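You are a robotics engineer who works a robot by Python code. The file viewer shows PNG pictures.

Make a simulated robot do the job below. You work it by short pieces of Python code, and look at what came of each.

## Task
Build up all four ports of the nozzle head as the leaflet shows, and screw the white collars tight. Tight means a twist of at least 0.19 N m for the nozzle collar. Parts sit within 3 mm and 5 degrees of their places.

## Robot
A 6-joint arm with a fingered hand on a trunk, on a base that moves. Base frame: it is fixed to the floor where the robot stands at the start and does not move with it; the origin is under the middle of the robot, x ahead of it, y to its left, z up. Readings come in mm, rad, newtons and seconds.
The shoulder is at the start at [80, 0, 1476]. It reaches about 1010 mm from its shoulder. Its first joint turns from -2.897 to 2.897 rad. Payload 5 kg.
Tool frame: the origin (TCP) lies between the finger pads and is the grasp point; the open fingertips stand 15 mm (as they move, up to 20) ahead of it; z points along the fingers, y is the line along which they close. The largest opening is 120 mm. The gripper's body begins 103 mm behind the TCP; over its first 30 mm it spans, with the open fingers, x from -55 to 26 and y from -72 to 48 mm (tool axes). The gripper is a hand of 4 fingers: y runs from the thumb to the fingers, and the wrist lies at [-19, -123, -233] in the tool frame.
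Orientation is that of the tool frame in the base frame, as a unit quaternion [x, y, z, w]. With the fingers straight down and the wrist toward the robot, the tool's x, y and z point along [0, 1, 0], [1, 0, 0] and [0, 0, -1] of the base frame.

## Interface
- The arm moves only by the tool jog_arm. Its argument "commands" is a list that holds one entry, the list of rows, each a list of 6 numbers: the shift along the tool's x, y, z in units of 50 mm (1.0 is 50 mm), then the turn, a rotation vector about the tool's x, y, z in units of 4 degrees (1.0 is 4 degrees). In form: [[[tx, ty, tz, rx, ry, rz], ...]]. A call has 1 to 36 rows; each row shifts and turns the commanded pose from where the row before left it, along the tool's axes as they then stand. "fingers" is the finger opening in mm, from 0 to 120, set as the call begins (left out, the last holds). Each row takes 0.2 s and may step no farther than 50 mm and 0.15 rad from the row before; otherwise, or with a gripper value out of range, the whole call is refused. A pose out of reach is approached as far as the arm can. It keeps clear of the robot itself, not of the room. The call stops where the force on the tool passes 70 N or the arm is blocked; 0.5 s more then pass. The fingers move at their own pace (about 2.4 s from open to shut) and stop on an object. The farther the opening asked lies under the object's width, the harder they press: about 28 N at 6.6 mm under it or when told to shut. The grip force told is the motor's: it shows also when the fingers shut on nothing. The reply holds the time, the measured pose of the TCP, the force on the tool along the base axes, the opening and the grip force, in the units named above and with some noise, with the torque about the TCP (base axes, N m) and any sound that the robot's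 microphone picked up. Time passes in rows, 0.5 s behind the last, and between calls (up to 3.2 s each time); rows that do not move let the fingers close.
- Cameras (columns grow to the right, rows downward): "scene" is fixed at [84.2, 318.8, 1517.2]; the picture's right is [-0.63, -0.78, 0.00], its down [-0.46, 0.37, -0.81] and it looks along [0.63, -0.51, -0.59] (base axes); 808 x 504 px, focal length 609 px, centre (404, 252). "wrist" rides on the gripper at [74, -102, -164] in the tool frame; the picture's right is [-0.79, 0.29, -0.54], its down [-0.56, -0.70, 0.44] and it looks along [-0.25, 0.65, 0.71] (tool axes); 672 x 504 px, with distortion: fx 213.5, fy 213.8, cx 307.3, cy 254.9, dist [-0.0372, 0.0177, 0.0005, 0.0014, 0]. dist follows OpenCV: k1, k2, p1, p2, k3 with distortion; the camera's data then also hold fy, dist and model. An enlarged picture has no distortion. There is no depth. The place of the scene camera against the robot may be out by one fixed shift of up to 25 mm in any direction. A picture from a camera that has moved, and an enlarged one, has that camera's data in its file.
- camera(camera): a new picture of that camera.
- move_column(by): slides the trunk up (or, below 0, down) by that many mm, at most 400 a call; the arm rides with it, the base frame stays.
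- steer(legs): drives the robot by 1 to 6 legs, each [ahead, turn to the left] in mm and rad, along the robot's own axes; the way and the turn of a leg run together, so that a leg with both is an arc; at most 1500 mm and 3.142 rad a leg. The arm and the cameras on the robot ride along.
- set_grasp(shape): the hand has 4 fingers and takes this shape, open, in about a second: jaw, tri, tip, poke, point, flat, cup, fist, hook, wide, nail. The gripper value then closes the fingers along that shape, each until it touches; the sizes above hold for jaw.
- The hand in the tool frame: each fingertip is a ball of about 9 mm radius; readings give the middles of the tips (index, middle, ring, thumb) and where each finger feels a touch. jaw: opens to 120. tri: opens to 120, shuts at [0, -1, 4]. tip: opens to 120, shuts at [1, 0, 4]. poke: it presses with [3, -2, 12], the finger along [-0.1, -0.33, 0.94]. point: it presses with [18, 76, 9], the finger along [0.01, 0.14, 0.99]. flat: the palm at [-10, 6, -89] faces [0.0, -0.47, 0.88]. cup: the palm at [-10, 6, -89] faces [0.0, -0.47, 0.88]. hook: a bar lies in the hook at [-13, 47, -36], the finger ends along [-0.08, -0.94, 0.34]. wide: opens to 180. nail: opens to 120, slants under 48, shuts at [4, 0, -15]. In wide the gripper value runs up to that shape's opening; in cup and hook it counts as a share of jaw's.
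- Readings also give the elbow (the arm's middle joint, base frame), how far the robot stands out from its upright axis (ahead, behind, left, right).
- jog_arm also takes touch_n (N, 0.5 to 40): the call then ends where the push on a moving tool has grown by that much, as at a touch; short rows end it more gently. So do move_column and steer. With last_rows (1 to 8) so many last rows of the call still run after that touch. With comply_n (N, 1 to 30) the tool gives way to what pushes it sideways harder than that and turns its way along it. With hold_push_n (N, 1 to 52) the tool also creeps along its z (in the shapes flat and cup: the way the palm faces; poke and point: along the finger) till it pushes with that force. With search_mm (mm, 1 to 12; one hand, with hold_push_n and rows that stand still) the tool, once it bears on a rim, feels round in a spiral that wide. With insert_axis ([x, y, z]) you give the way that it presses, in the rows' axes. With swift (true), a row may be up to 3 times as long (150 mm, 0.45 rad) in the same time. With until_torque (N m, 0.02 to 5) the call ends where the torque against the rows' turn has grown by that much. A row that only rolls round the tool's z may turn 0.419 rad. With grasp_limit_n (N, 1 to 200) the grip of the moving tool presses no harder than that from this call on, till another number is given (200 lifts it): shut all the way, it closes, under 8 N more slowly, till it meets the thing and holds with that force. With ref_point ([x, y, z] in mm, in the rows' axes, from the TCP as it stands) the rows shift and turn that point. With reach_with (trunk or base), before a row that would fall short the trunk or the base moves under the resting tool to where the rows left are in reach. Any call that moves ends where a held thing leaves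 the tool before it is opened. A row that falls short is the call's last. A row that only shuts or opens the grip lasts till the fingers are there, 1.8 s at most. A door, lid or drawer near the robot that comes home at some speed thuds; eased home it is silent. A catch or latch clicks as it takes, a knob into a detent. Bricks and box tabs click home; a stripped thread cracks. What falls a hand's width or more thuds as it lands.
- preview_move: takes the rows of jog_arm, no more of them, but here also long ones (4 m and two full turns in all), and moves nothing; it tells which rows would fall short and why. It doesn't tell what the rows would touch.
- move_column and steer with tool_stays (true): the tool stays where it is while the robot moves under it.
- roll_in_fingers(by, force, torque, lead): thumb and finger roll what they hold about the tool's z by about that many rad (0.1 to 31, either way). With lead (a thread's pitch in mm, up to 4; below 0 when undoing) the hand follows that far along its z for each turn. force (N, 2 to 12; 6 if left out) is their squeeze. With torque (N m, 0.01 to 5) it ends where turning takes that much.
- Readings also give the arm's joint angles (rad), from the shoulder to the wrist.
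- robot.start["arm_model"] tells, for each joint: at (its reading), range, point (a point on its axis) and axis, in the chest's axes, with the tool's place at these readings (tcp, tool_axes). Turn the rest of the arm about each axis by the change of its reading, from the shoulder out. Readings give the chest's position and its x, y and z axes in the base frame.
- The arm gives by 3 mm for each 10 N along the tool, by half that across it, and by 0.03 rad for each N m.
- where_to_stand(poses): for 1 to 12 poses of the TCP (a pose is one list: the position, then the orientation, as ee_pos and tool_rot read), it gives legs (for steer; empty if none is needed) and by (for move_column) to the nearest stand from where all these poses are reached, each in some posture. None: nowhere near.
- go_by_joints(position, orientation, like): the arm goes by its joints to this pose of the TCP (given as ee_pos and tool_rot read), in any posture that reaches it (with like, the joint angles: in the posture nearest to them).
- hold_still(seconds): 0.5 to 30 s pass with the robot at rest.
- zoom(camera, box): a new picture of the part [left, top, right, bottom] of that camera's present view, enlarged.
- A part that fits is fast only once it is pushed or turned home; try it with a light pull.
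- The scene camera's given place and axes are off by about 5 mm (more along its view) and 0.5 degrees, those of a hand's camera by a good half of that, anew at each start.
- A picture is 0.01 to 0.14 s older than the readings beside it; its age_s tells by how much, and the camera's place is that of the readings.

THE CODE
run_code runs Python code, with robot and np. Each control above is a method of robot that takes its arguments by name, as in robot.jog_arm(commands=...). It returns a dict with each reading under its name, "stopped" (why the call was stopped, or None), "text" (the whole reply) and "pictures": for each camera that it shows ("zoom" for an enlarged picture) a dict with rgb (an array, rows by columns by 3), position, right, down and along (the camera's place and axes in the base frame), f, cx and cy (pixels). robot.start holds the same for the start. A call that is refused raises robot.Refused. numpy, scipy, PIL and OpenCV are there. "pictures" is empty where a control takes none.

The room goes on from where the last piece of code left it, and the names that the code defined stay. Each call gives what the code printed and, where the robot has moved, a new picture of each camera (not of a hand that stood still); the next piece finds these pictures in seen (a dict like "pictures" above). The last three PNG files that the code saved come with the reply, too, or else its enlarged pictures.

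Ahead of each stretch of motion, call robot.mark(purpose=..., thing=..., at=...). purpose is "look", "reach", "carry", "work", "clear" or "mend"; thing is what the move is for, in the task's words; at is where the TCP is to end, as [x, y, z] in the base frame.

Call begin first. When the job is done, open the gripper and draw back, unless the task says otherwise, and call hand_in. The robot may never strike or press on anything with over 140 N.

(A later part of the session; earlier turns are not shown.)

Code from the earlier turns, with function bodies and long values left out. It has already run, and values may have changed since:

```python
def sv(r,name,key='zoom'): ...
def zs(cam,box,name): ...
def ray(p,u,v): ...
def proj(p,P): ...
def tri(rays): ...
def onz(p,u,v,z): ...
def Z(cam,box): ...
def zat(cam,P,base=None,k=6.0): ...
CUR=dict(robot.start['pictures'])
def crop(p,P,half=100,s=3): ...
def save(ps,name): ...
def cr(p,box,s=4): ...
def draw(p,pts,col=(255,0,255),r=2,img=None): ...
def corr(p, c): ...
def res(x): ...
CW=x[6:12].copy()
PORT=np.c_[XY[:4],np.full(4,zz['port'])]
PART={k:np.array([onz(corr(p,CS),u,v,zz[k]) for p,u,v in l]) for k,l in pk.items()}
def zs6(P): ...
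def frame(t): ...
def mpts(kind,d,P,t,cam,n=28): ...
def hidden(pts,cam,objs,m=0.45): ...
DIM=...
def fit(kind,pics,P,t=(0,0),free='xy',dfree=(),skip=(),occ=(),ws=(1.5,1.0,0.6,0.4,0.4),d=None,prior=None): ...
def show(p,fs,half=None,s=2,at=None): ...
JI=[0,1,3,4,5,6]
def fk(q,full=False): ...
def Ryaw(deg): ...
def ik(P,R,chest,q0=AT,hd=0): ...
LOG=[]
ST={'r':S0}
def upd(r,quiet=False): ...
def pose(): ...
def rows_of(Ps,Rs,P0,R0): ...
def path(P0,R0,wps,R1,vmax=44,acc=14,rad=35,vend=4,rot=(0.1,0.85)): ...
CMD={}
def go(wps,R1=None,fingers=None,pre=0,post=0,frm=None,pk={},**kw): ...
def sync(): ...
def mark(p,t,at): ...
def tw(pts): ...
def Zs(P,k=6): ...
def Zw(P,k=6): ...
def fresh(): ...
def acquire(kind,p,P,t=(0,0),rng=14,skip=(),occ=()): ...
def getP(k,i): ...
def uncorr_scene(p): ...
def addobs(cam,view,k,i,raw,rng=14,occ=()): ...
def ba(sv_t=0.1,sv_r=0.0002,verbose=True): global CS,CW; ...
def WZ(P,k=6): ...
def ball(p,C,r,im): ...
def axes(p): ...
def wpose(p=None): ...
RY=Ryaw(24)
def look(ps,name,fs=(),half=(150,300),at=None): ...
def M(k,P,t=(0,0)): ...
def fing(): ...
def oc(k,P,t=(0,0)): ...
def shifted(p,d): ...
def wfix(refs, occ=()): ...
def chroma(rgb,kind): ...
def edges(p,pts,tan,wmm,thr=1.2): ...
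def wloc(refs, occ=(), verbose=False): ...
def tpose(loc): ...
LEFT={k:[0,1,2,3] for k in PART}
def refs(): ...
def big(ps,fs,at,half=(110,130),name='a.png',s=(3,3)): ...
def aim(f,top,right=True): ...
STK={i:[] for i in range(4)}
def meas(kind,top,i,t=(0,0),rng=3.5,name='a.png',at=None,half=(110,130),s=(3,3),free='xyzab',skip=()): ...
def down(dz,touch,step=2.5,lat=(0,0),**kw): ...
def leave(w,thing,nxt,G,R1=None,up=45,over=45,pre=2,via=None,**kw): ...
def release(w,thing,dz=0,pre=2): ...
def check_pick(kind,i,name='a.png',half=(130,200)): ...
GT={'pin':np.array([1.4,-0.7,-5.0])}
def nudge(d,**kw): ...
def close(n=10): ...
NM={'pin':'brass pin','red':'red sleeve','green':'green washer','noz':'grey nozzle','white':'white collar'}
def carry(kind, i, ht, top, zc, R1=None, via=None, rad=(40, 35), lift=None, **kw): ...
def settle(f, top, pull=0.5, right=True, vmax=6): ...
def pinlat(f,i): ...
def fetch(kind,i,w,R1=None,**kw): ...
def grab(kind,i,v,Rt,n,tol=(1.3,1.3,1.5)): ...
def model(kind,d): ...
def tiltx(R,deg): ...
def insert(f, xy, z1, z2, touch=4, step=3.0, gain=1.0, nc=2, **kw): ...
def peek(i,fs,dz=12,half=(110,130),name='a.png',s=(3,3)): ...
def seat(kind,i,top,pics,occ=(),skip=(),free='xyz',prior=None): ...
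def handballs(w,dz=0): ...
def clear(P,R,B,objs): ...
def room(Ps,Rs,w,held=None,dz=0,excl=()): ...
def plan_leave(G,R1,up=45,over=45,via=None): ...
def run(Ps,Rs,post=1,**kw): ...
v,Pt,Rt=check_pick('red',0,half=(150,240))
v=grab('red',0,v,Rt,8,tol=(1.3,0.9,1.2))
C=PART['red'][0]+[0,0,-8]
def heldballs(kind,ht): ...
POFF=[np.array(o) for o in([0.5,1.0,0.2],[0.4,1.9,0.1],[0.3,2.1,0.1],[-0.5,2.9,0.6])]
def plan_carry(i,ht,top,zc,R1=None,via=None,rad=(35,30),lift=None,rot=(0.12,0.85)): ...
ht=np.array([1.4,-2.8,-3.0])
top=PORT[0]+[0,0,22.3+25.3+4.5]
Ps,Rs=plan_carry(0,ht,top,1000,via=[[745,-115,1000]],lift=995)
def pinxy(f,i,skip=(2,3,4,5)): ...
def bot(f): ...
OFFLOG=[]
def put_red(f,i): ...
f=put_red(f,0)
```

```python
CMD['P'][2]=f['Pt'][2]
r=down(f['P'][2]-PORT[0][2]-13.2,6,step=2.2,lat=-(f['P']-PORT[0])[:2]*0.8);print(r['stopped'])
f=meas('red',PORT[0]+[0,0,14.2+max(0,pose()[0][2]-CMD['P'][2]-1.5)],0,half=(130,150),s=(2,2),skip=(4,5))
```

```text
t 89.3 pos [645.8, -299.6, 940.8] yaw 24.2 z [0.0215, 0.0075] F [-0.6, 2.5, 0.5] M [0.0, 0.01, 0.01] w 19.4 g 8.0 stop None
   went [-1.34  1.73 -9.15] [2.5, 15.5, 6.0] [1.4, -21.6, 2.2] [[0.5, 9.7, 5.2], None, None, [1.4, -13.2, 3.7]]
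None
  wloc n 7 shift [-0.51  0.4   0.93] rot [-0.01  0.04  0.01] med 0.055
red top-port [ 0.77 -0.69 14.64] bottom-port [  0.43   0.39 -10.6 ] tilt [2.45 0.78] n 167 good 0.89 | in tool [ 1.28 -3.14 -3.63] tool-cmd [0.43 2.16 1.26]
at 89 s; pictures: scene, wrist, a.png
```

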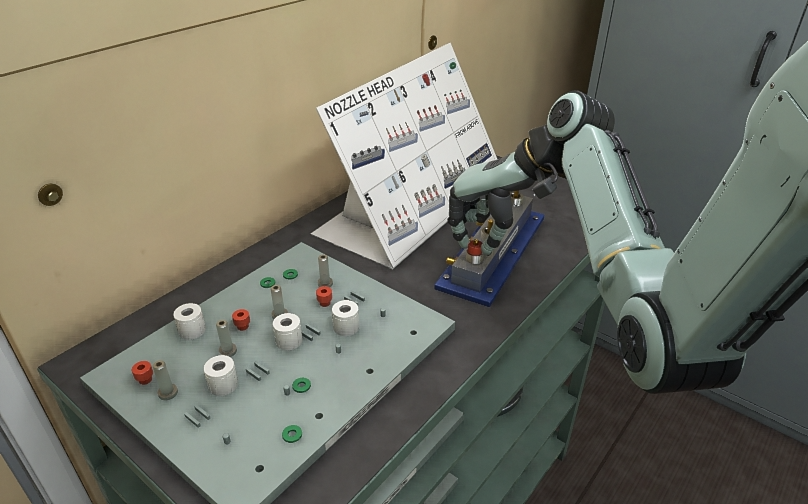

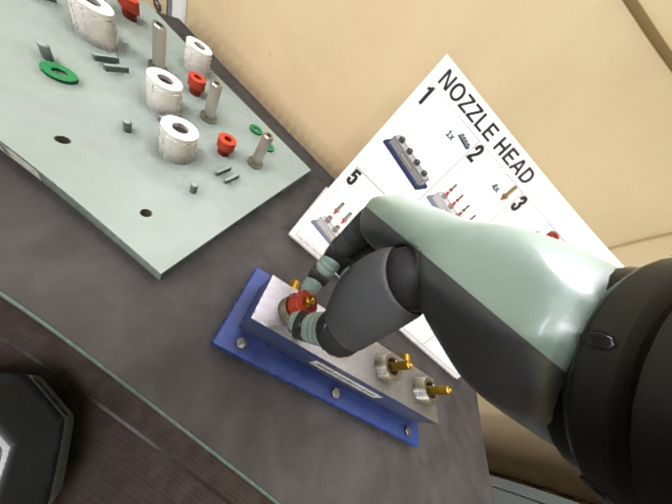

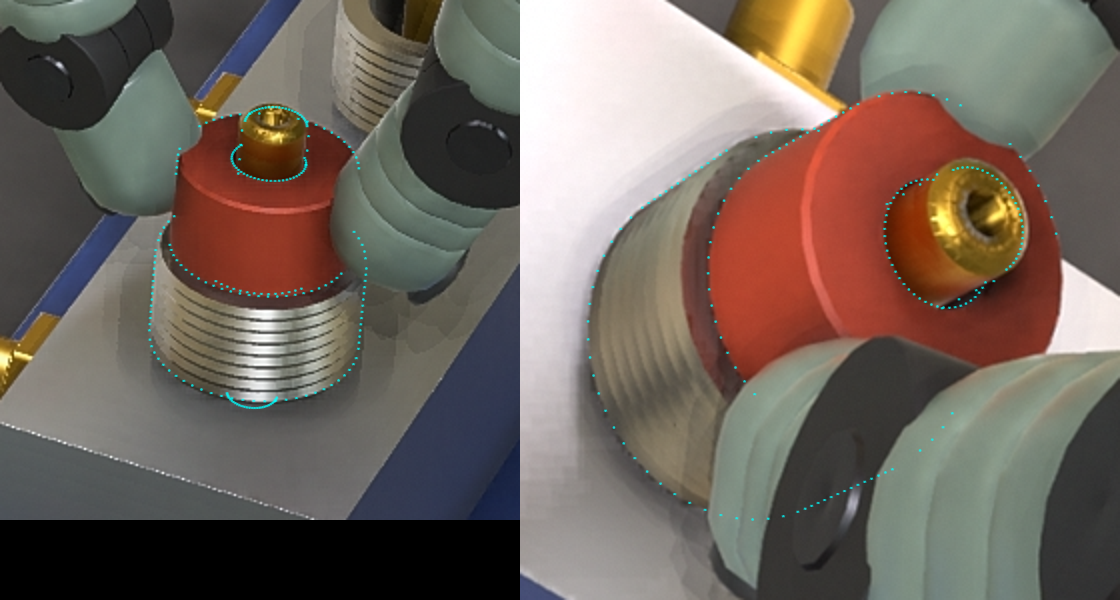

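```python
STK[0].append(('red',PORT[0]+[0,0,14.2]))
GT['red']=np.array([1.3,-2.0,-3.0])
def fetch2(kind,i,w,yaw,wrel,frm,off,up=40,over=70,via=None,dz=0,minroom=3,half=(150,240),lift=0):
    R1=Ryaw(yaw);G=PART[kind][i]-R1@GT[kind]-off+[0,0,lift]
    Ps,Rs=plan_leave(G,R1,up=up,over=over,via=via)
    if room(Ps,Rs,w,dz=dz,excl=[(kind,i),('port',frm)])<minroom:print('no room');return None,None,None
    if wrel:release(wrel,NM[STK[frm][-1][0]])
    mark('reach',NM[kind],G);run(Ps,Rs,fingers=w)
    return check_pick(kind,i,half=half)
objs=[(k,PART[k][j]) for k in PART for j in LEFT[k] if (k,j)!=('red',1)]
for w in(38,40):print([(y,round(clear(PART['red'][1]-Ryaw(y)@GT['red'],Ryaw(y),handballs(w),objs)[0],1)) for y in range(20,95,5)])
v,Pt,Rt=fetch2('red',1,39,68,36,0,np.array([0,1.5,0.5]),up=45,over=85)
```

```text
[(20, np.float64(2.6)), (25, np.float64(3.2)), (30, np.float64(2.6)), (35, np.float64(2.4)), (40, np.float64(2.6)), (45, np.float64(3.2)), (50, np.float64(4.4)), (55, np.float64(6.1)), (60, np.float64(8.4)), (65, np.float64(8.7)), (70, np.float64(8.0)), (75, np.float64(8.3)), (80, np.float64(9.4)), (85, np.float64(11.4)), (90, np.float64(12.6))]
[(20, np.float64(2.1)), (25, np.float64(3.2)), (30, np.float64(2.6)), (35, np.float64(2.4)), (40, np.float64(2.6)), (45, np.float64(3.2)), (50, np.float64(4.4)), (55, np.float64(6.1)), (60, np.float64(8.4)), (65, np.float64(7.9)), (70, np.float64(7.1)), (75, np.float64(7.3)), (80, np.float64(8.5)), (85, np.float64(10.6)), (90, np.float64(12.6))]
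  room: leaflet (82, array([ 696., -168.,  987.])) parts (9, 'noz', array([736., -61., 904.])) held (999,)
t 91.0 pos [646.8, -299.2, 940.3] yaw 24.1 z [0.0215, 0.0075] F [-0.6, -0.3, 0.4] M [-0.02, -0.03, 0.01] w 37.5 g 0.1 stop None
t 94.6 pos [736.1, -59.2, 904.3] yaw 68.2 z [0.0, 0.0] F [0.4, 1.2, -1.0] M [0.0, 0.04, 0.0] w 39.7 g 0.0 stop None
   rows 17 meas-cmd [-0.22  1.7  -0.03]
numpy/_core/fromnumeric.py:3860: RuntimeWarning: Mean of empty slice.
  return _methods._mean(a, axis=axis, dtype=dtype,
numpy/_core/_methods.py:144: RuntimeWarning: invalid value encountered in scalar divide
  ret = ret.dtype.type(ret / rcount)
  wloc n 10 shift [0.25 0.47 0.46] rot [-0.05 -0.   -0.05] med 0.064
red 1 top in tool [-0.42 -3.96 -2.88] tool-cmd [-0.87  3.96  0.62] tips [0.6, 29.3, 4.3] [0.1, -29.3, 3.0]
at 95 s; pictures: scene, wrist, a.png
```

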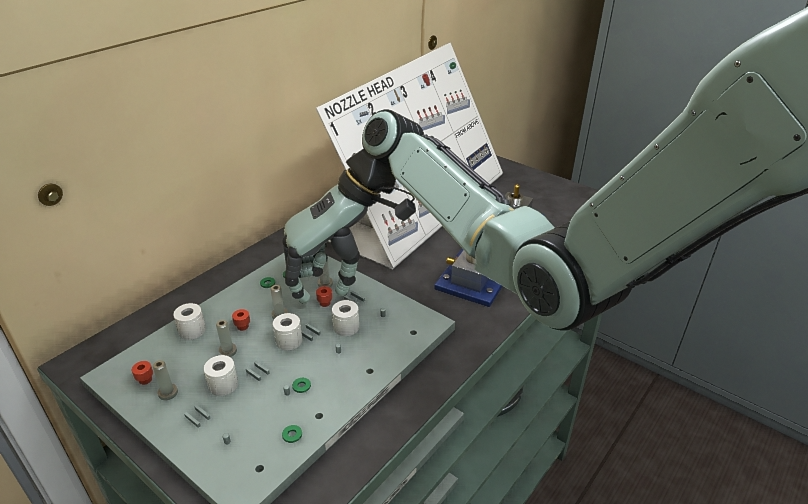

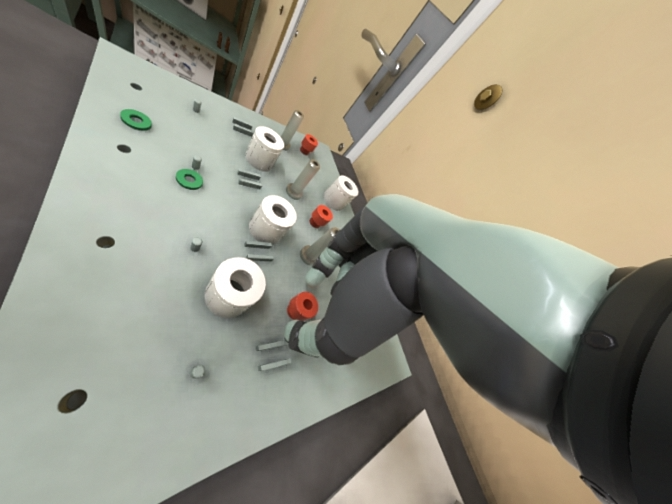

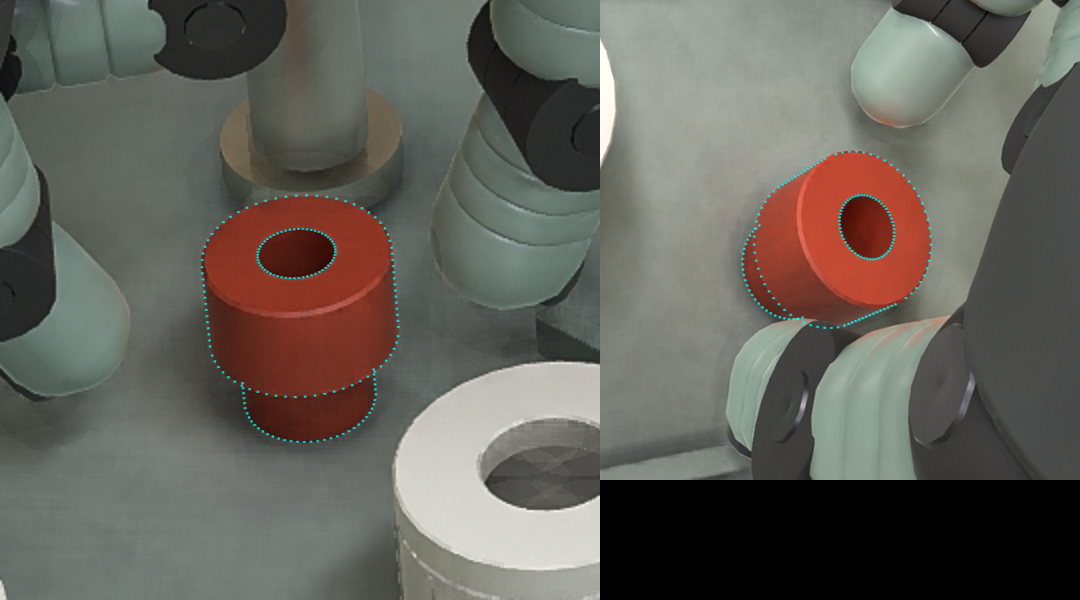

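```python
import warnings;warnings.filterwarnings('ignore')
def held_est(v,r):
    ft=np.array(r['fingertips']);return np.array([v[0]*0.5+0.6,(ft[0,1]+ft[3,1])/2-0.5,v[2]-0.5])
def red_to(i,v,via=None,lift=995):
    ht=held_est(v,ST['r']);top=PORT[i]+[0,0,22.3+25.3+4.5]
    Ps,Rs=plan_carry(i,ht,top,1000,via=via,lift=lift,R1=tiltx(RY,-1),rot=(0.2,0.85))
    if room(Ps,Rs,24,held=heldballs('red',ht),excl=[('port',i)])>3:
        mark('carry','red sleeve',Ps[-1]);r=run(Ps,Rs);print(r['fingertips'],r.get('touch'))
        return meas('red',top,i,rng=5,half=(130,150),s=(2,2))
POFF=[np.array(o) for o in([-0.5,2.2,0.2],[-0.5,2.6,0.1],[-0.5,2.8,0.1],[-0.7,3.1,0.6])]
v=grab('red',1,v,Rt,8,tol=(1.3,1.2,1.2))
f=red_to(1,v)
```

```text
t 95.2 pos [737.6, -61.2, 905.4] yaw 68.2 z [0.0, 0.0] F [0.6, 0.7, 1.0] M [-0.02, -0.03, -0.04] w 39.7 g 0.0 stop None
  wloc n 10 shift [-1.81  1.77  1.04] rot [ 0.03 -0.11 -0.01] med 0.061
red 1 top in tool [ 1.53 -1.77 -3.25] tool-cmd [-0.61  3.3   0.35] tips [0.6, 29.3, 4.3] [0.1, -29.3, 3.0]
t 96.9 pos [737.5, -61.2, 905.4] yaw 68.2 z [0.0, 0.0] F [0.4, -0.7, 0.0] M [-0.01, -0.02, 0.0] w 20.3 g 8.4 stop None
    [1.4, 16.2, 4.8] [0.9, -21.7, 3.7] [[1.0, 10.4, 5.8], None, None, [1.5, -14.2, 3.6]] [-0.07, 0.0, 0.1]
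  room: leaflet (70, array([ 712., -184.,  997.])) parts (9, 'noz', array([737., -63., 904.])) held (23, 'noz', array([737., -63., 904.]))
t 101.1 pos [674.0, -361.8, 976.4] yaw 24.1 z [0.0138, 0.003] F [-0.1, 0.1, -0.2] M [0.01, -0.01, 0.02] w 19.7 g 8.1 stop None
   rows 20 meas-cmd [-0.47  0.62 -1.65]
[[1.4, 16.2, 4.8], [-11.0, -3.1, -69.7], [-33.1, -5.0, -77.1], [1.6, -22.4, 2.8]] [[1.3, 10.2, 5.6], None, None, [3.2, -14.3, 3.4]]
  wloc n 8 shift [-0.65  0.19  0.04] rot [-0.01 -0.09 -0.01] med 0.061
red top-port [ 0.12  0.15 50.93] bottom-port [ 0.57  0.58 25.67] tilt [ 0.97 -1.02] n 287 good 0.91 | in tool [ 2.35 -3.65 -3.52] tool-cmd [ 0.38  2.   -0.83]
at 101 s; pictures: scene, wrist, a.png
```

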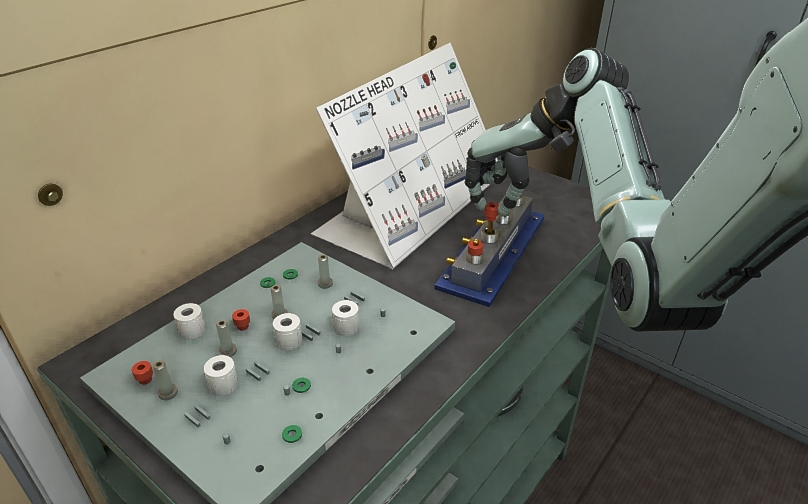

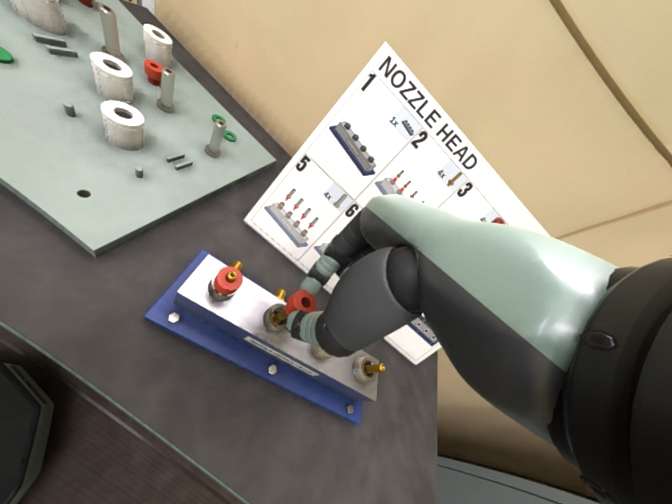

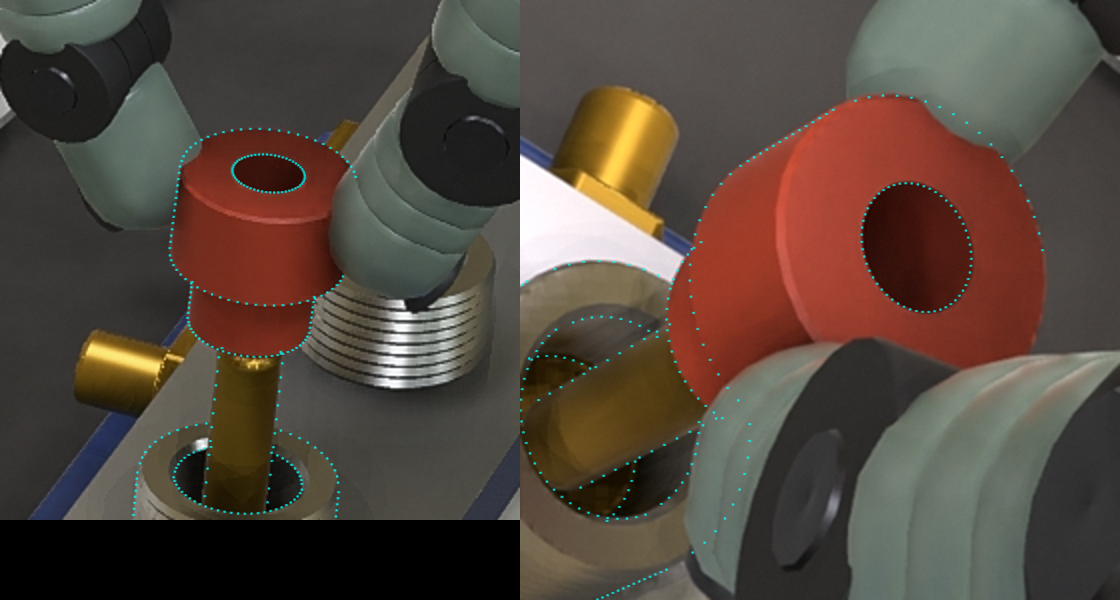

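```python
def put_red(f,i):
    z=PORT[i][2];OFFLOG.append((i,f['Pt']-CMD['P']));xy=PORT[i]+0.6*(pinxy(f,i)-PORT[i])
    if np.linalg.norm((bot(f)-xy)[:2])>1.5:
        top=np.r_[xy[:2],z+22.3+25.3+2];settle(f,top,pull=0.15);f=meas('red',top,i,half=(130,150),s=(2,2))
    if np.linalg.norm((bot(f)-xy)[:2])<1.55 and f['good']>0.7:
        oz=(f['Pt']-CMD['P'])[2]
        r=insert(f,xy,z+22.3+25.3+0.8,z+13.3,step=3.5,nc=1 if f['P'][2]<z+50.5 else 2,touch=7)
        top=np.r_[xy[:2],z+14.2+max(0,pose()[0][2]-CMD['P'][2]-1.5)];f=meas('red',top,i,half=(130,150),s=(2,2),name='b.png',skip=(4,5))
        if r['stopped']:CMD['P'][2]=f['Pt'][2]-oz
        return f
    print('not inserted');return f
f=put_red(f,1)
def seated(kind,i,h,skip=(),name=None,half=100,useW=False):
    p=Zs(PORT[i]+[0,0,h-8]);oo=[oc(*e) for e in STK[i] if e[0]!=kind]
    g=seat(kind,i,PORT[i]+[0,0,h],[p],occ=oo,skip=skip,free='xyzab',prior=np.r_[.7,.7,.02,np.ones(8)])
    return g,big([p],[g],PORT[i]+[0,0,h-8],name=name,half=(half,),s=(3,))[0]
g,im=seated('red',0,14.2,skip=(4,5),name='c.png')
```

```text
port 1 pin [ 0.44 -0.14 22.3 ] [0. 0.] 45 0.69
t 104.0 pos [672.6, -361.9, 939.9] yaw 24.1 z [-0.0038, -0.0095] F [0.1, 0.0, 1.4] M [0.0, 0.02, 0.02] w 18.9 g 7.9 stop None
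   meas-cmd [-1.97  0.8  -0.49] [1.4, 16.2, 4.8] [0.8, -20.5, 4.3] [[1.0, 9.7, 4.5], None, None, [2.1, -14.1, 2.8]]
  wloc n 6 shift [-0.81 -0.13  0.65] rot [-0.02 -0.01 -0.15] med 0.066
red top-port [-0.46 -0.27 14.3 ] bottom-port [ -0.5   -0.12 -10.96] tilt [0.36 0.08] n 178 good 0.88 | in tool [ 2.44 -3.65 -3.63] tool-cmd [-0.33  1.73  0.01]
Traceback (most recent call last):
  File "code53", line 16, in seated
    g=seat(kind,i,PORT[i]+[0,0,h],[p],occ=oo,skip=skip,free='xyzab',prior=np.r_[.7,.7,.02,np.ones(8)])
  File "code41", line 8, in seat
    try:f=fit(kind,pics,top,free=free,occ=[oc('port',PORT[i])]+list(occ),skip=skip,prior=prior,ws=(1.5,1,0.6,0.35,0.3))
          ~~~^^^^^^^^^^^^^^^^^^^^^^^^^^^^^^^^^^^^^^^^^^^^^^^^^^^^^^^^^^^^^^^^^^^^^^^^^^^^^^^^^^^^^^^^^^^^^^^^^^^^^^^^^^
  File "code10", line 84, in fit
    s=least_squares(rs,full[idx],loss='cauchy',f_scale=max(0.12,w*0.25),x_scale=[0.03 if i in(3,4) else 1 for i in idx]);full[idx]=s.x
  File "code10", line 82, in rs
    r.append(((f-f0)*pr)[idx])
              ~~~~~~^~~
ValueError: operands could not be broadcast together with shapes (10,) (11,)
at 104 s; pictures: scene, wrist, b.png
```

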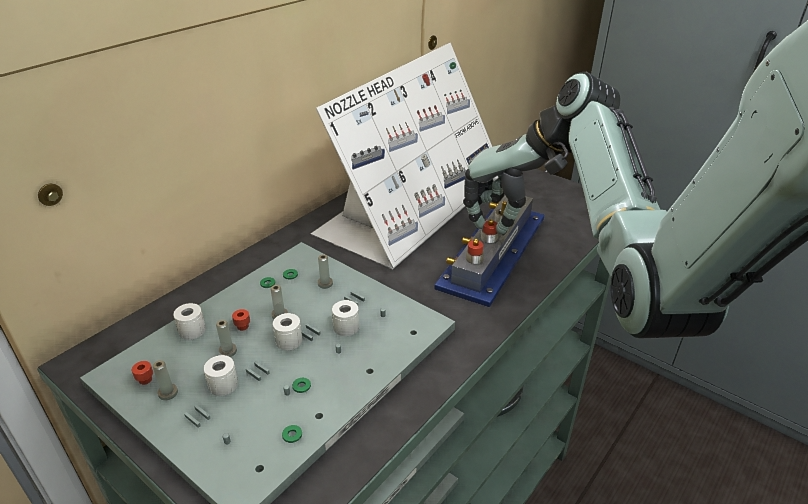

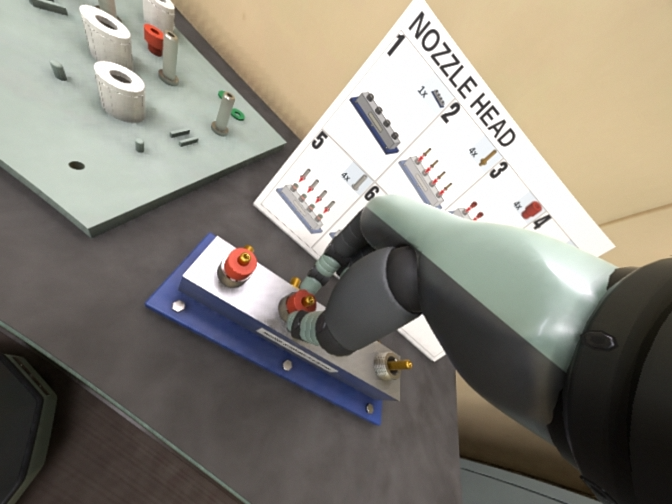

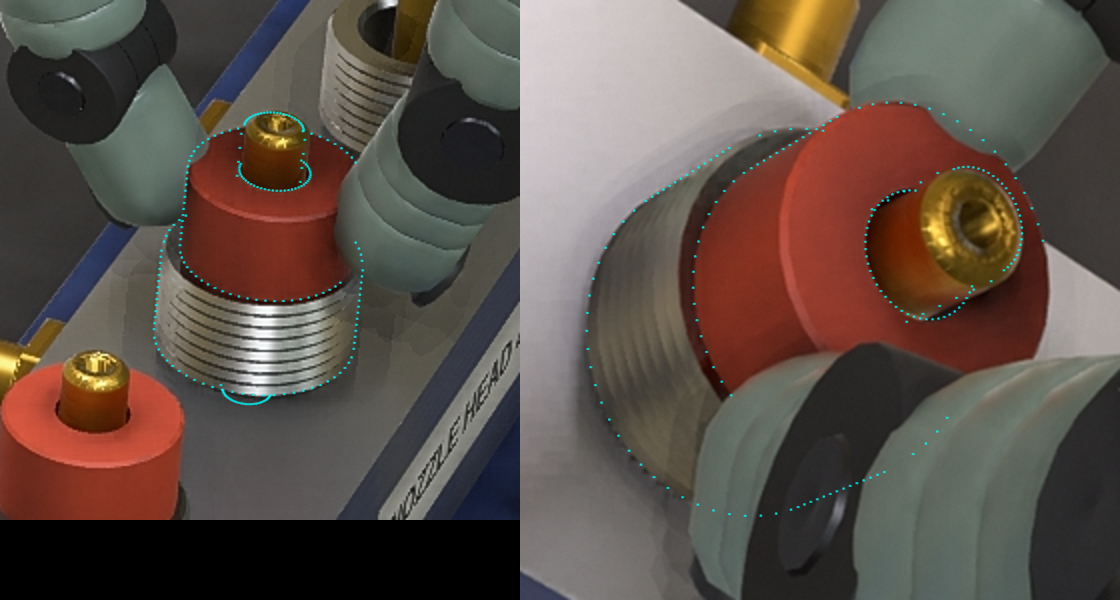

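```python
def seated(kind,i,h,skip=(),name=None,half=100):
    p=Zs(PORT[i]+[0,0,h-8]);oo=[oc(*e) for e in STK[i] if e[0]!=kind]
    g=seat(kind,i,PORT[i]+[0,0,h],[p],occ=oo,skip=skip,free='xyzab',prior=np.r_[.7,.7,.02,np.ones(2+len(DIM[kind]))])
    return g,big([p],[g],PORT[i]+[0,0,h-8],name=name,half=(half,),s=(3,))[0]
g,im=seated('red',0,14.2,skip=(4,5))
STK[1].append(('red',PORT[1]+[0,0,14.2]))
GT['red']=np.array([1.4,-2.3,-3.0])
v,Pt,Rt=fetch2('red',2,39,-2,36,1,np.array([-0.5,1.5,0.3]),up=50,over=85,via=[[690,-200,995]])
```

```text
port 0 red [-0.06  0.04 14.57] [-0.03  0.04] 118 0.95
  room: leaflet (74, array([ 696., -189.,  994.])) parts (15, 'white', array([768.,  63., 905.])) held (999,)
t 105.7 pos [673.3, -362.9, 939.9] yaw 24.1 z [-0.0021, -0.0106] F [0.3, -0.8, 0.3] M [0.01, -0.02, 0.0] w 36.3 g 0.0 stop None
t 109.7 pos [766.9, 65.4, 904.3] yaw -1.9 z [-0.0042, 0.0043] F [-0.2, 0.0, 0.0] M [0.0, 0.01, 0.01] w 37.9 g 0.0 stop None
   rows 19 meas-cmd [-1.49  2.2  -0.23]
  wloc n 8 shift [-1.09  0.28  1.43] rot [ 0.01 -0.03 -0.13] med 0.063
red 2 top in tool [ 1.89 -1.01 -3.05] tool-cmd [-1.81  1.07  0.24] tips [0.8, 28.7, 5.7] [-0.1, -29.2, 3.6]
at 110 s; pictures: scene, wrist, a.png
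```

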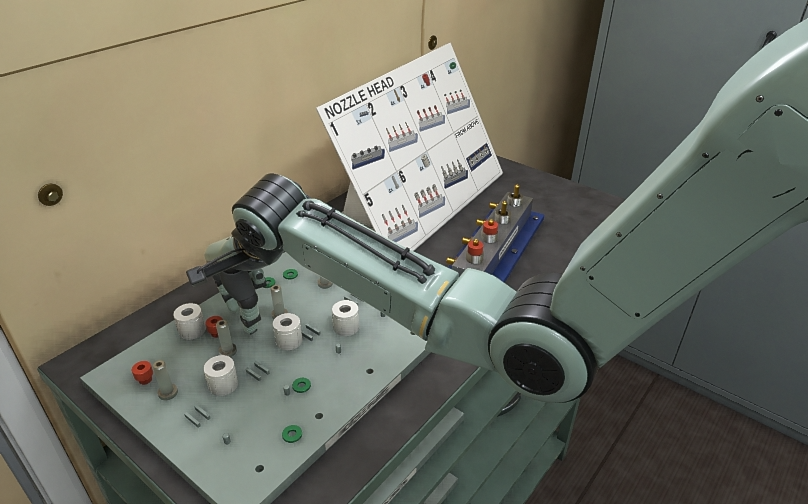

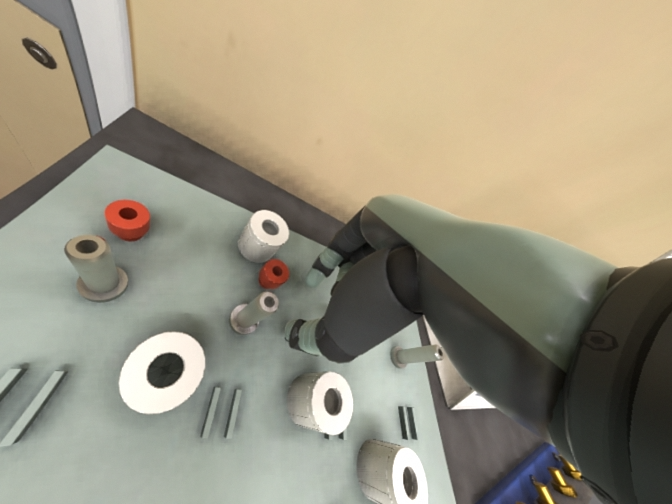

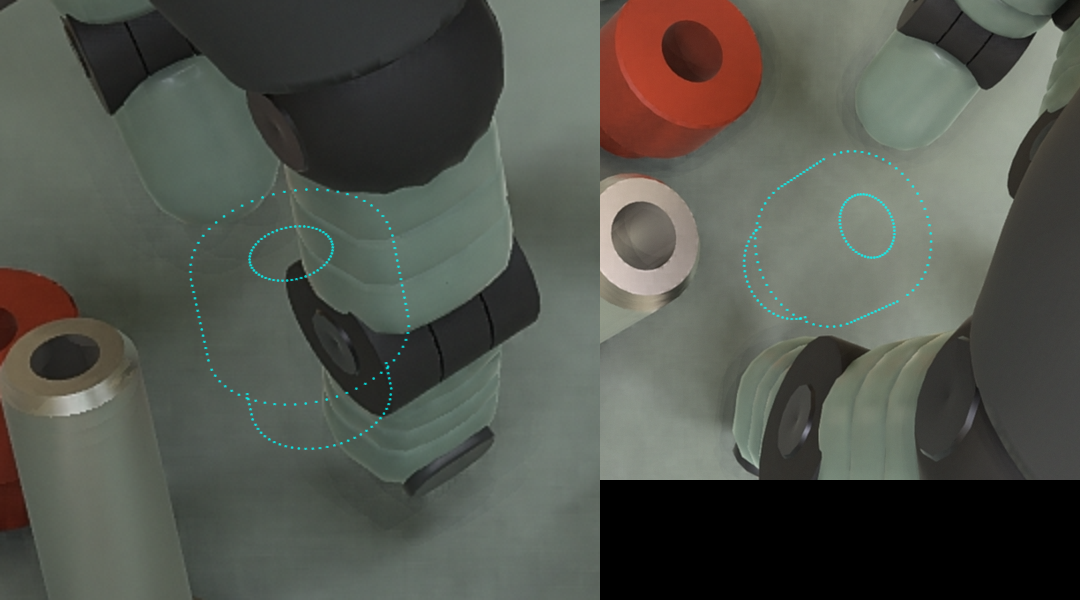

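```python
print(LOG[-1]['text'])
a=Z('scene',[120,250,330,400]);b=Z('wrist',[200,190,360,350]);save([a,b],'a.png')
fresh();loc=wloc([(k,PART[k][j]) for k in('white','noz') for j in LEFT[k]]+[('red',PART['red'][3])]);Pt,Rt=tpose(loc)
for k in('red','noz','white','green'):
    for j in LEFT[k]:
        Pk=PART[k][j]
        if (k,j)==('red',2):Pk=onz(corr(corr(CUR['wrist'],CW),loc[0]),276,270,Pk[2])
        o=''
        for nm,p in(('s',Zs(Pk+[0,0,-12])),('w',corr(Zw(Pk+[0,0,-12]),loc[0]))):
            try:
                g=fit(k,[p],acquire(k,p,Pk,rng=4),free='xyz',prior=np.r_[.02,.02,5,np.ones(2+len(DIM[k]))]);o+=f" {nm} {g['P']-PART[k][j]} {g['n']} {g['good']:.2f}"
            except Exception as e:o+=' '+nm+' -'
        print(k,j,o)
```

```text
clock: 109.7
ee_pos: [766.9, 65.4, 904.3]
tool_rot: [0.719, 0.695, 0.0, -0.003]
contact_force: [-0.2, 0.0, 0.0]
moment: [0.0, 0.01, 0.01]
width: 37.9
gripper_force: 0.0
shape: tip
fingertips: [[0.8, 28.7, 5.7], [-11.4, -4.6, -55.8], [-33.4, -9.2, -65.7], [-0.1, -29.2, 3.6]]
joint angles: [-0.314, 0.339, 0.0, 1.445, -0.257, -1.192, 0.431]
elbow: [327.1, -73.7, 1104.9]
joints allow a turn about the tool's z of: [1.571, -1.92]
trunk travel left (down, up): [-755.0, 85.0]
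robot x, y, heading: [88.1, -140.0, 0.061]
stands out: [750.0, 296.0, 338.0, 338.0]
chest position: [86.6, -141.1, 1474.8]
chest axes: [[0.9983, 0.0578, 0.0], [-0.0578, 0.9983, -0.0001], [0.0, 0.0001, 1.0]]
  wloc n 8 shift [-1.09  0.28  1.43] rot [ 0.01 -0.03 -0.13] med 0.064
red 2  s [10.22 37.21  0.4 ] 147 0.93 w [10.52 37.15  0.26] 163 1.00
red 3  s [-0.2   0.03  0.18] 177 0.99 w [-0.57 -0.46  1.17] 164 1.00
noz 0  s [ 0.05  1.07 -0.87] 79 0.51 w [-0.49  1.03  0.62] 151 0.93
noz 1  s [-0.41  0.22  0.4 ] 135 0.86 w [-4.99  3.81 -3.87] 31 0.65
noz 2  s [ 0.16 -0.05 -0.19] 140 0.94 w [-0.09  0.05  0.12] 154 0.92
noz 3  s [ 0.07 -0.02 -0.  ] 154 0.88 w [ 0.   -0.04  0.01] 140 0.81
white 0  s [-0.09 -0.   -0.  ] 135 0.92 w [ 0.01 -0.05  0.02] 113 0.96
white 1  s [-0.01 -0.    0.  ] 140 0.92 w [0.01 0.04 0.01] 138 0.94
white 2  s [-0.03 -0.01  0.  ] 140 0.94 w [-0.27  0.05  0.35] 140 0.99
white 3  s [ 0.01  0.06 -0.  ] 136 0.91 w [ 0.03 -0.01  0.08] 84 1.00
green 0  s [-0.02  0.02  0.  ] 108 0.99 w [-0.14  1.04 -0.51] 0 nan
green 1  s [-0.   -0.01 -0.  ] 88 0.81 w [-2.27 -0.35 -1.89] 0 nan
green 2  s [ 0.15 -0.12 -0.18] 110 0.95 w [ 3.85 -1.05  3.83] 0 nan
green 3  s [ 0.14 -0.06 -0.17] 112 0.98 w [2.31 3.87 0.6 ] 0 nan
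at 110 s; pictures: a.png
```

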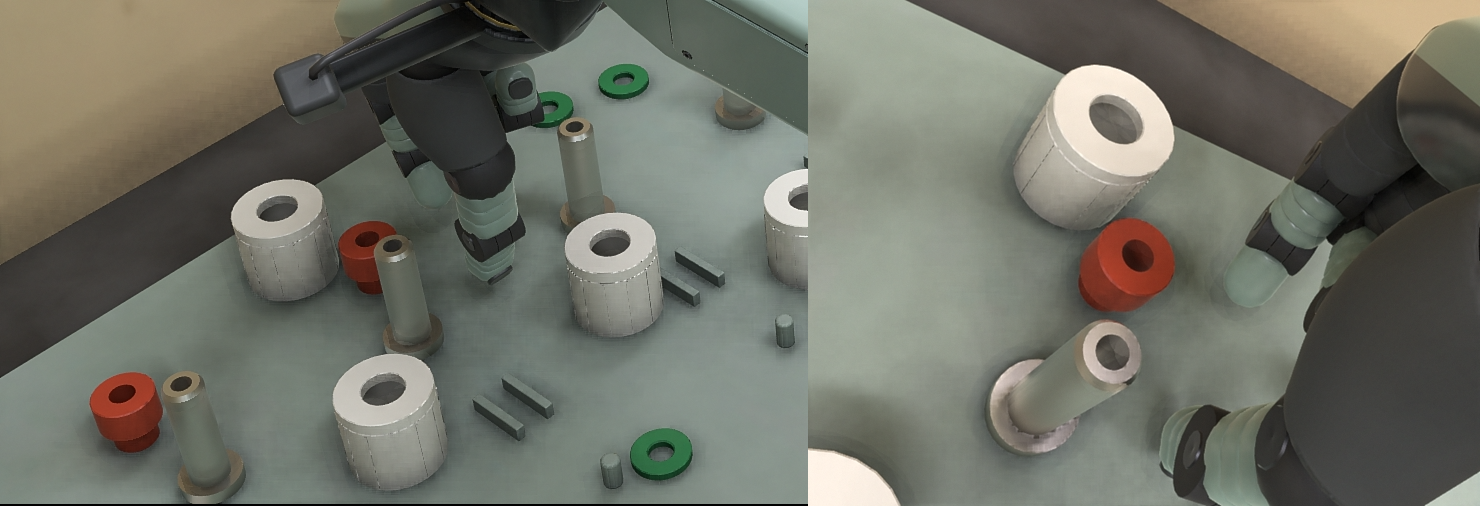

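```python
R1=Ryaw(-2);G=PART['red'][2]-R1@GT['red']-[-0.5,1.5,0.3]
Pq,Rq=path(PORT[1]+[2,-2,11],RY,[PORT[1]+[2,-2,61],[690,-200,995],G+[0,0,85],G],R1,acc=11,vmax=44,rad=[27.5,80,40],vend=3)
print(np.array(Pq[-9:])-G)
PART['red'][2][:2]+=[10.45,37.0]
objs=[(k,PART[k][j]) for k in PART for j in LEFT[k] if (k,j)!=('red',2)]
ch=np.array([86.6,-141.2,1474.8]);hd=0.0578
for y in list(range(-90,-20,10))+list(range(70,150,10)):
    R=Ryaw(y);P=PART['red'][2]-R@GT['red'];q=np.array(ST['r']['joint angles'])[JI]
    for yy in np.linspace(-2,y,6):q,e=ik(P,Ryaw(yy),ch,q,hd)
    print(y,[ (round(c[0],1),c[1]) for c in(clear(P,R,handballs(w),objs) for w in(34,38))],q,round(e,1))
```

```text
[[ -39.37 -132.18   87.75]
 [ -27.57  -92.56   86.92]
 [ -15.76  -52.93   86.1 ]
 [  -4.87  -16.35   80.49]
 [  -0.2    -0.67   54.67]
 [   0.      0.     30.17]
 [   0.      0.     12.88]
 [   0.      0.      2.82]
 [   0.      0.      0.  ]]
-90 [(np.float64(0.2), 'white'), (np.float64(0.1), 'white')] [-0.49  1.02  0.21 -0.54 -1.55  2.21] 10.6
-80 [(np.float64(4.5), 'white'), (np.float64(4.7), 'white')] [-0.5   0.96  0.32 -0.59 -1.55  2.05] 0.0
-70 [(np.float64(8.7), 'white'), (np.float64(9.2), 'white')] [-0.5   0.79  0.67 -0.63 -1.61  1.81] 0.0
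-60 [(np.float64(12.6), 'white'), (np.float64(13.5), 'white')] [-0.5   0.69  0.86 -0.65 -1.57  1.62] 0.0
-50 [(np.float64(10.6), 'noz'), (np.float64(11.0), 'noz')] [-0.5   0.61  1.   -0.64 -1.51  1.43] 0.0
-40 [(np.float64(3.8), 'noz'), (np.float64(4.2), 'noz')] [-0.48  0.55  1.11 -0.61 -1.44  1.25] 0.0
-30 [(np.float64(-3.1), 'noz'), (np.float64(-3.1), 'noz')] [-0.46  0.5   1.2  -0.56 -1.36  1.07] 0.0
70 [(np.float64(-9.5), 'white'), (np.float64(-9.5), 'white')] [-0.14  0.59  1.04  0.56 -1.3  -1.09] 0.0
80 [(np.float64(-4.1), 'white'), (np.float64(-4.2), 'white')] [-0.13  0.66  0.91  0.61 -1.35 -1.28] 0.0
90 [(np.float64(0.9), 'white'), (np.float64(1.1), 'white')] [-0.13  0.75  0.74  0.64 -1.39 -1.47] 0.0
100 [(np.float64(5.8), 'white'), (np.float64(6.3), 'white')] [-0.13  0.88  0.49  0.66 -1.4  -1.68] 0.0
110 [(np.float64(10.5), 'white'), (np.float64(10.5), 'white')] [-0.14  1.02  0.21  0.65 -1.36 -1.91] 6.9
120 [(np.float64(11.2), 'white'), (np.float64(11.2), 'white')] [-0.15  1.02  0.21  0.61 -1.41 -2.03] 17.7
130 [(np.float64(12.4), 'white'), (np.float64(12.4), 'white')] [-0.17  1.03  0.21  0.56 -1.46 -2.16] 27.5
140 [(np.float64(7.2), 'noz'), (np.float64(7.9), 'noz')] [-0.19  1.04  0.21  0.51 -1.51 -2.29] 36.3
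at 110 s; pictures: none, as the robot has not moved
```

```python
off=Pt-CMD['P'];R1=Ryaw(-57);G=PART['red'][2]-R1@GT['red']-off;P0=CMD['P'].copy()
def seg(P0,R0,wps,R1,**k):
    Ps,Rs=path(P0,R0,wps,R1,**k);return [P0]+Ps,[R0]+Rs
# rise, turn while high, come down
Ps=[P0]+[P0+[0,0,h] for h in(8,24,42)];Rs=[CMD['R']]*4
n=9
for j in range(1,n+1):
    u=j/n;s=u*u*(3-2*u);s=0.5*s+0.5*u
    Ps.append(np.r_[P0[:2]+(G-P0)[:2]*s,P0[2]+42+24*np.sin(np.pi*u)**0.6]);Rs.append(Ryaw(-2-55*s))
Ps+=[G+[0,0,h] for h in(26,12,3,0)];Rs+=[R1]*4
print(np.abs(np.array(rows_of(Ps[1:],Rs[1:],Ps[0],Rs[0]))).max(0))
if room(Ps,Rs,39,excl=[('red',2)])>5:
    mark('mend','red sleeve',G);run(Ps,Rs)
    v,Pt,Rt=check_pick('red',2,half=(150,240))
```

```text
[0.1  0.04 0.36 0.   0.   1.91]
  room: leaflet (193, array([768.,  63., 934.])) parts (13, 'white', array([778.,  99., 926.])) held (999,)
t 113.2 pos [777.4, 100.7, 903.1] yaw -56.9 z [0.0006, -0.0019] F [0.0, 0.4, -0.6] M [-0.01, -0.01, 0.01] w 37.9 g 0.1 stop None
   rows 17 meas-cmd [-0.58  1.28 -1.49]
  wloc n 7 shift [-0.54 -2.87  2.39] rot [ 0.01 -0.24  0.03] med 0.064
red 2 top in tool [ 2.68 -3.57 -4.3 ] tool-cmd [-2.16 -0.71 -1.05] tips [0.8, 28.7, 5.7] [-0.1, -29.2, 3.6]
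at 113 s; pictures: scene, wrist, a.png
```

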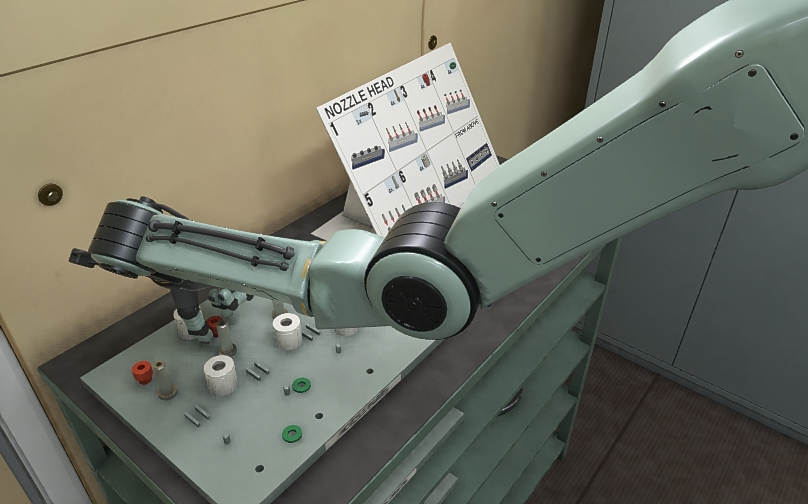

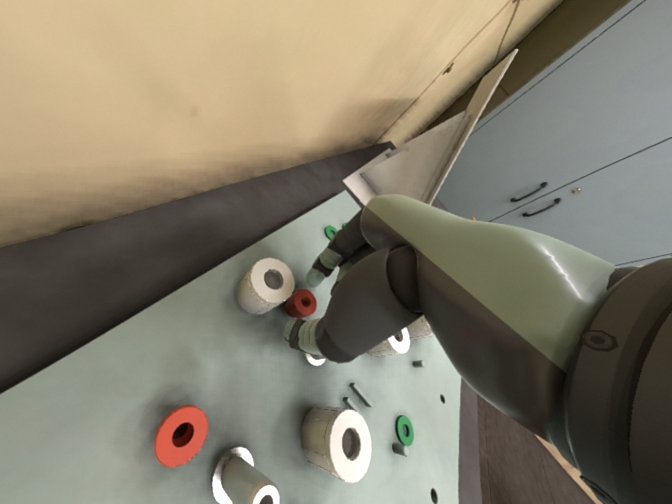

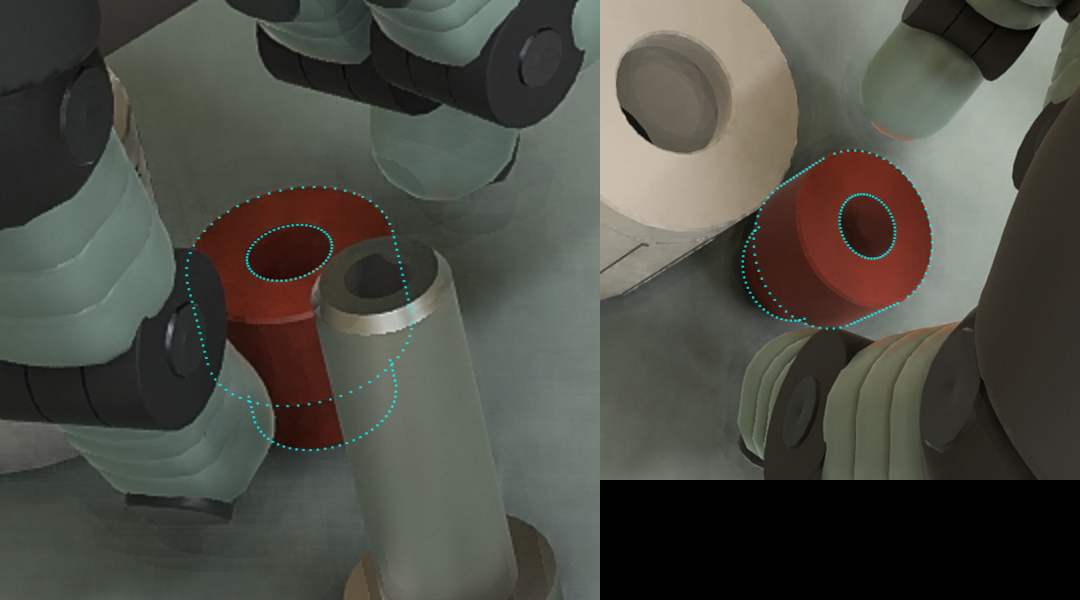

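```python
v=grab('red',2,v,Rt,8,tol=(1.2,1.2,1.0))
f=red_to(2,v,via=[[690,-200,1000]])
```

```text
t 113.7 pos [776.7, 102.7, 903.4] yaw -56.8 z [0.0019, 0.0006] F [-0.2, -0.3, -0.2] M [-0.02, -0.04, 0.01] w 37.9 g 0.0 stop None
  wloc n 7 shift [-1.86 -1.9   0.05] rot [ 0.03 -0.22 -0.  ] med 0.071
red 2 top in tool [ 1.41 -2.5  -3.55] tool-cmd [-2.   -0.62 -1.41] tips [0.8, 28.7, 5.7] [-0.1, -29.2, 3.6]
t 115.4 pos [776.8, 102.7, 903.3] yaw -56.8 z [0.0019, 0.0006] F [-0.3, -0.4, 0.5] M [0.03, -0.01, -0.02] w 19.0 g 7.7 stop None
    [1.0, 18.4, 4.6] [-0.5, -18.2, 3.2] [[1.5, 12.0, 5.6], None, None, [-0.6, -12.4, 3.0]] [0.03, 0.02, 0.07]
  room: leaflet (78, array([ 700., -173.,  999.])) parts (10, 'white', array([778., 101., 924.])) held (7, 'white', array([778., 101., 930.]))
t 121.7 pos [699.5, -424.6, 976.0] yaw 23.8 z [0.0194, 0.0041] F [0.7, -0.5, -0.1] M [-0.02, 0.0, -0.01] w 19.0 g 8.1 stop None
   rows 30 meas-cmd [ 0.18  1.16 -1.7 ]
[[1.0, 18.4, 4.6], [-11.1, -2.8, -68.2], [-33.7, -5.7, -78.0], [-0.5, -18.2, 3.2]] [[2.1, 11.9, 5.6], None, None, [0.2, -11.6, 2.9]]
  wloc n 7 shift [0.23 1.44 0.14] rot [-0.05  0.   -0.03] med 0.060
red top-port [ 0.41 -0.95 51.1 ] bottom-port [ 0.52 -0.81 25.83] tilt [ 0.3  -0.24] n 281 good 0.96 | in tool [ 1.66 -1.35 -3.98] tool-cmd [ 0.92  1.91 -0.81]
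at 122 s; pictures: scene, wrist, a.png
```

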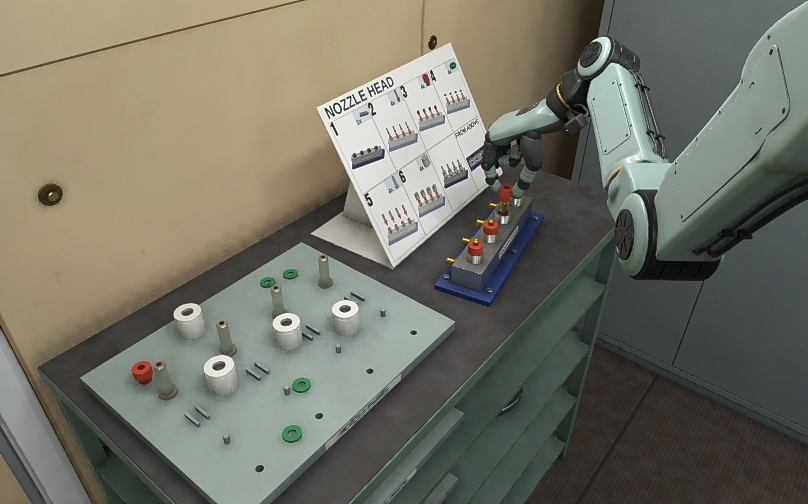

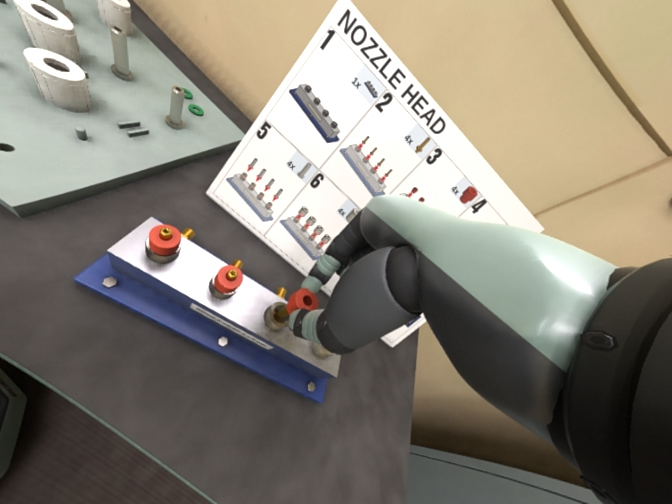

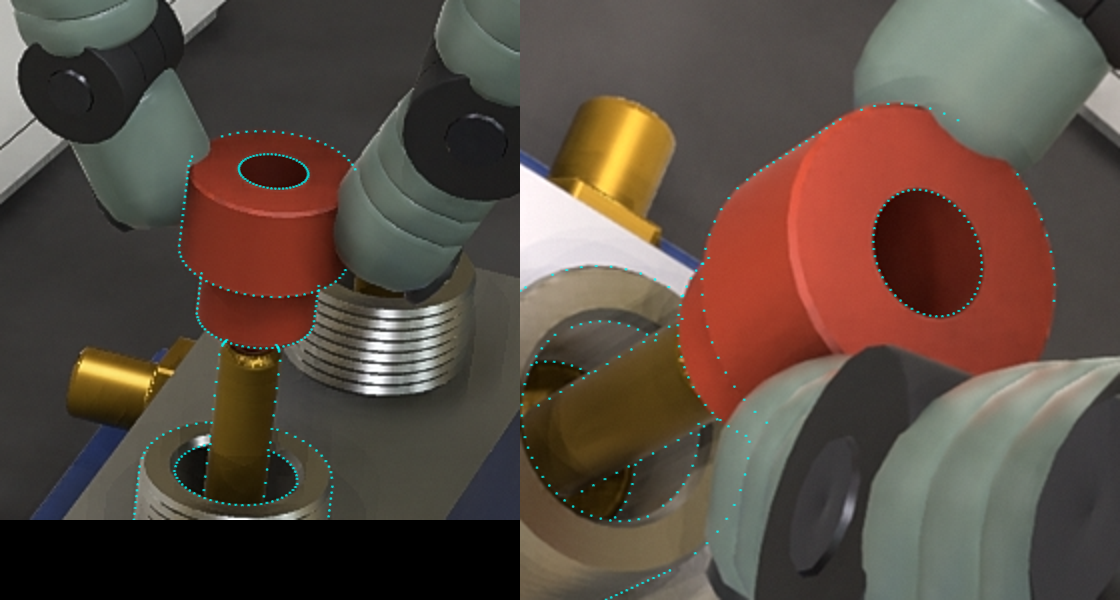

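```python
f=put_red(f,2)
def survey(kinds=('red','green','noz','white'),update=True):
    for k in kinds:
        for j in LEFT[k]:
            Pk=PART[k][j];p=Zs(Pk+[0,0,-12])
            try:
                g=fit(k,[p],acquire(k,p,Pk,rng=5),free='xyz',prior=np.r_[.02,.02,.02,np.ones(2+len(DIM[k]))]);Q=onz(p,*proj(p,g['P']),Pk[2]);d=Q-Pk
                if np.linalg.norm(d)>0.35 or g['good']<0.75:print('  survey',k,j,d,g['n'],round(g['good'],2))
                if update and g['good']>0.8 and np.linalg.norm(d)>0.35:PART[k][j][:2]=Q[:2]
            except Exception as e:print('  survey',k,j,'failed')
survey()
save([f['pics'][0]],'c.png')
```

```text
port 2 pin [-0.27  0.29 22.3 ] [0. 0.] 57 0.47
t 124.7 pos [699.8, -422.1, 939.7] yaw 24.2 z [0.0117, -0.0004] F [0.5, -1.1, -0.3] M [-0.01, 0.03, 0.01] w 19.0 g 8.1 stop None
   meas-cmd [ 0.9   2.73 -0.21] [1.0, 18.4, 4.6] [-0.5, -18.2, 3.2] [[2.5, 11.7, 5.5], None, None, [-0.4, -11.8, 2.8]]
  wloc n 4 shift [-0.79  0.68  1.08] rot [ 0.05  0.02 -0.02] med 0.055
red top-port [ 0.22  0.73 14.25] bottom-port [  0.17   0.74 -11.02] tilt [0.03 0.12] n 181 good 0.82 | in tool [ 1.64 -1.42 -4.17] tool-cmd [ 1.2   2.69 -0.07]
at 125 s; pictures: scene, wrist, b.png, c.png
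```

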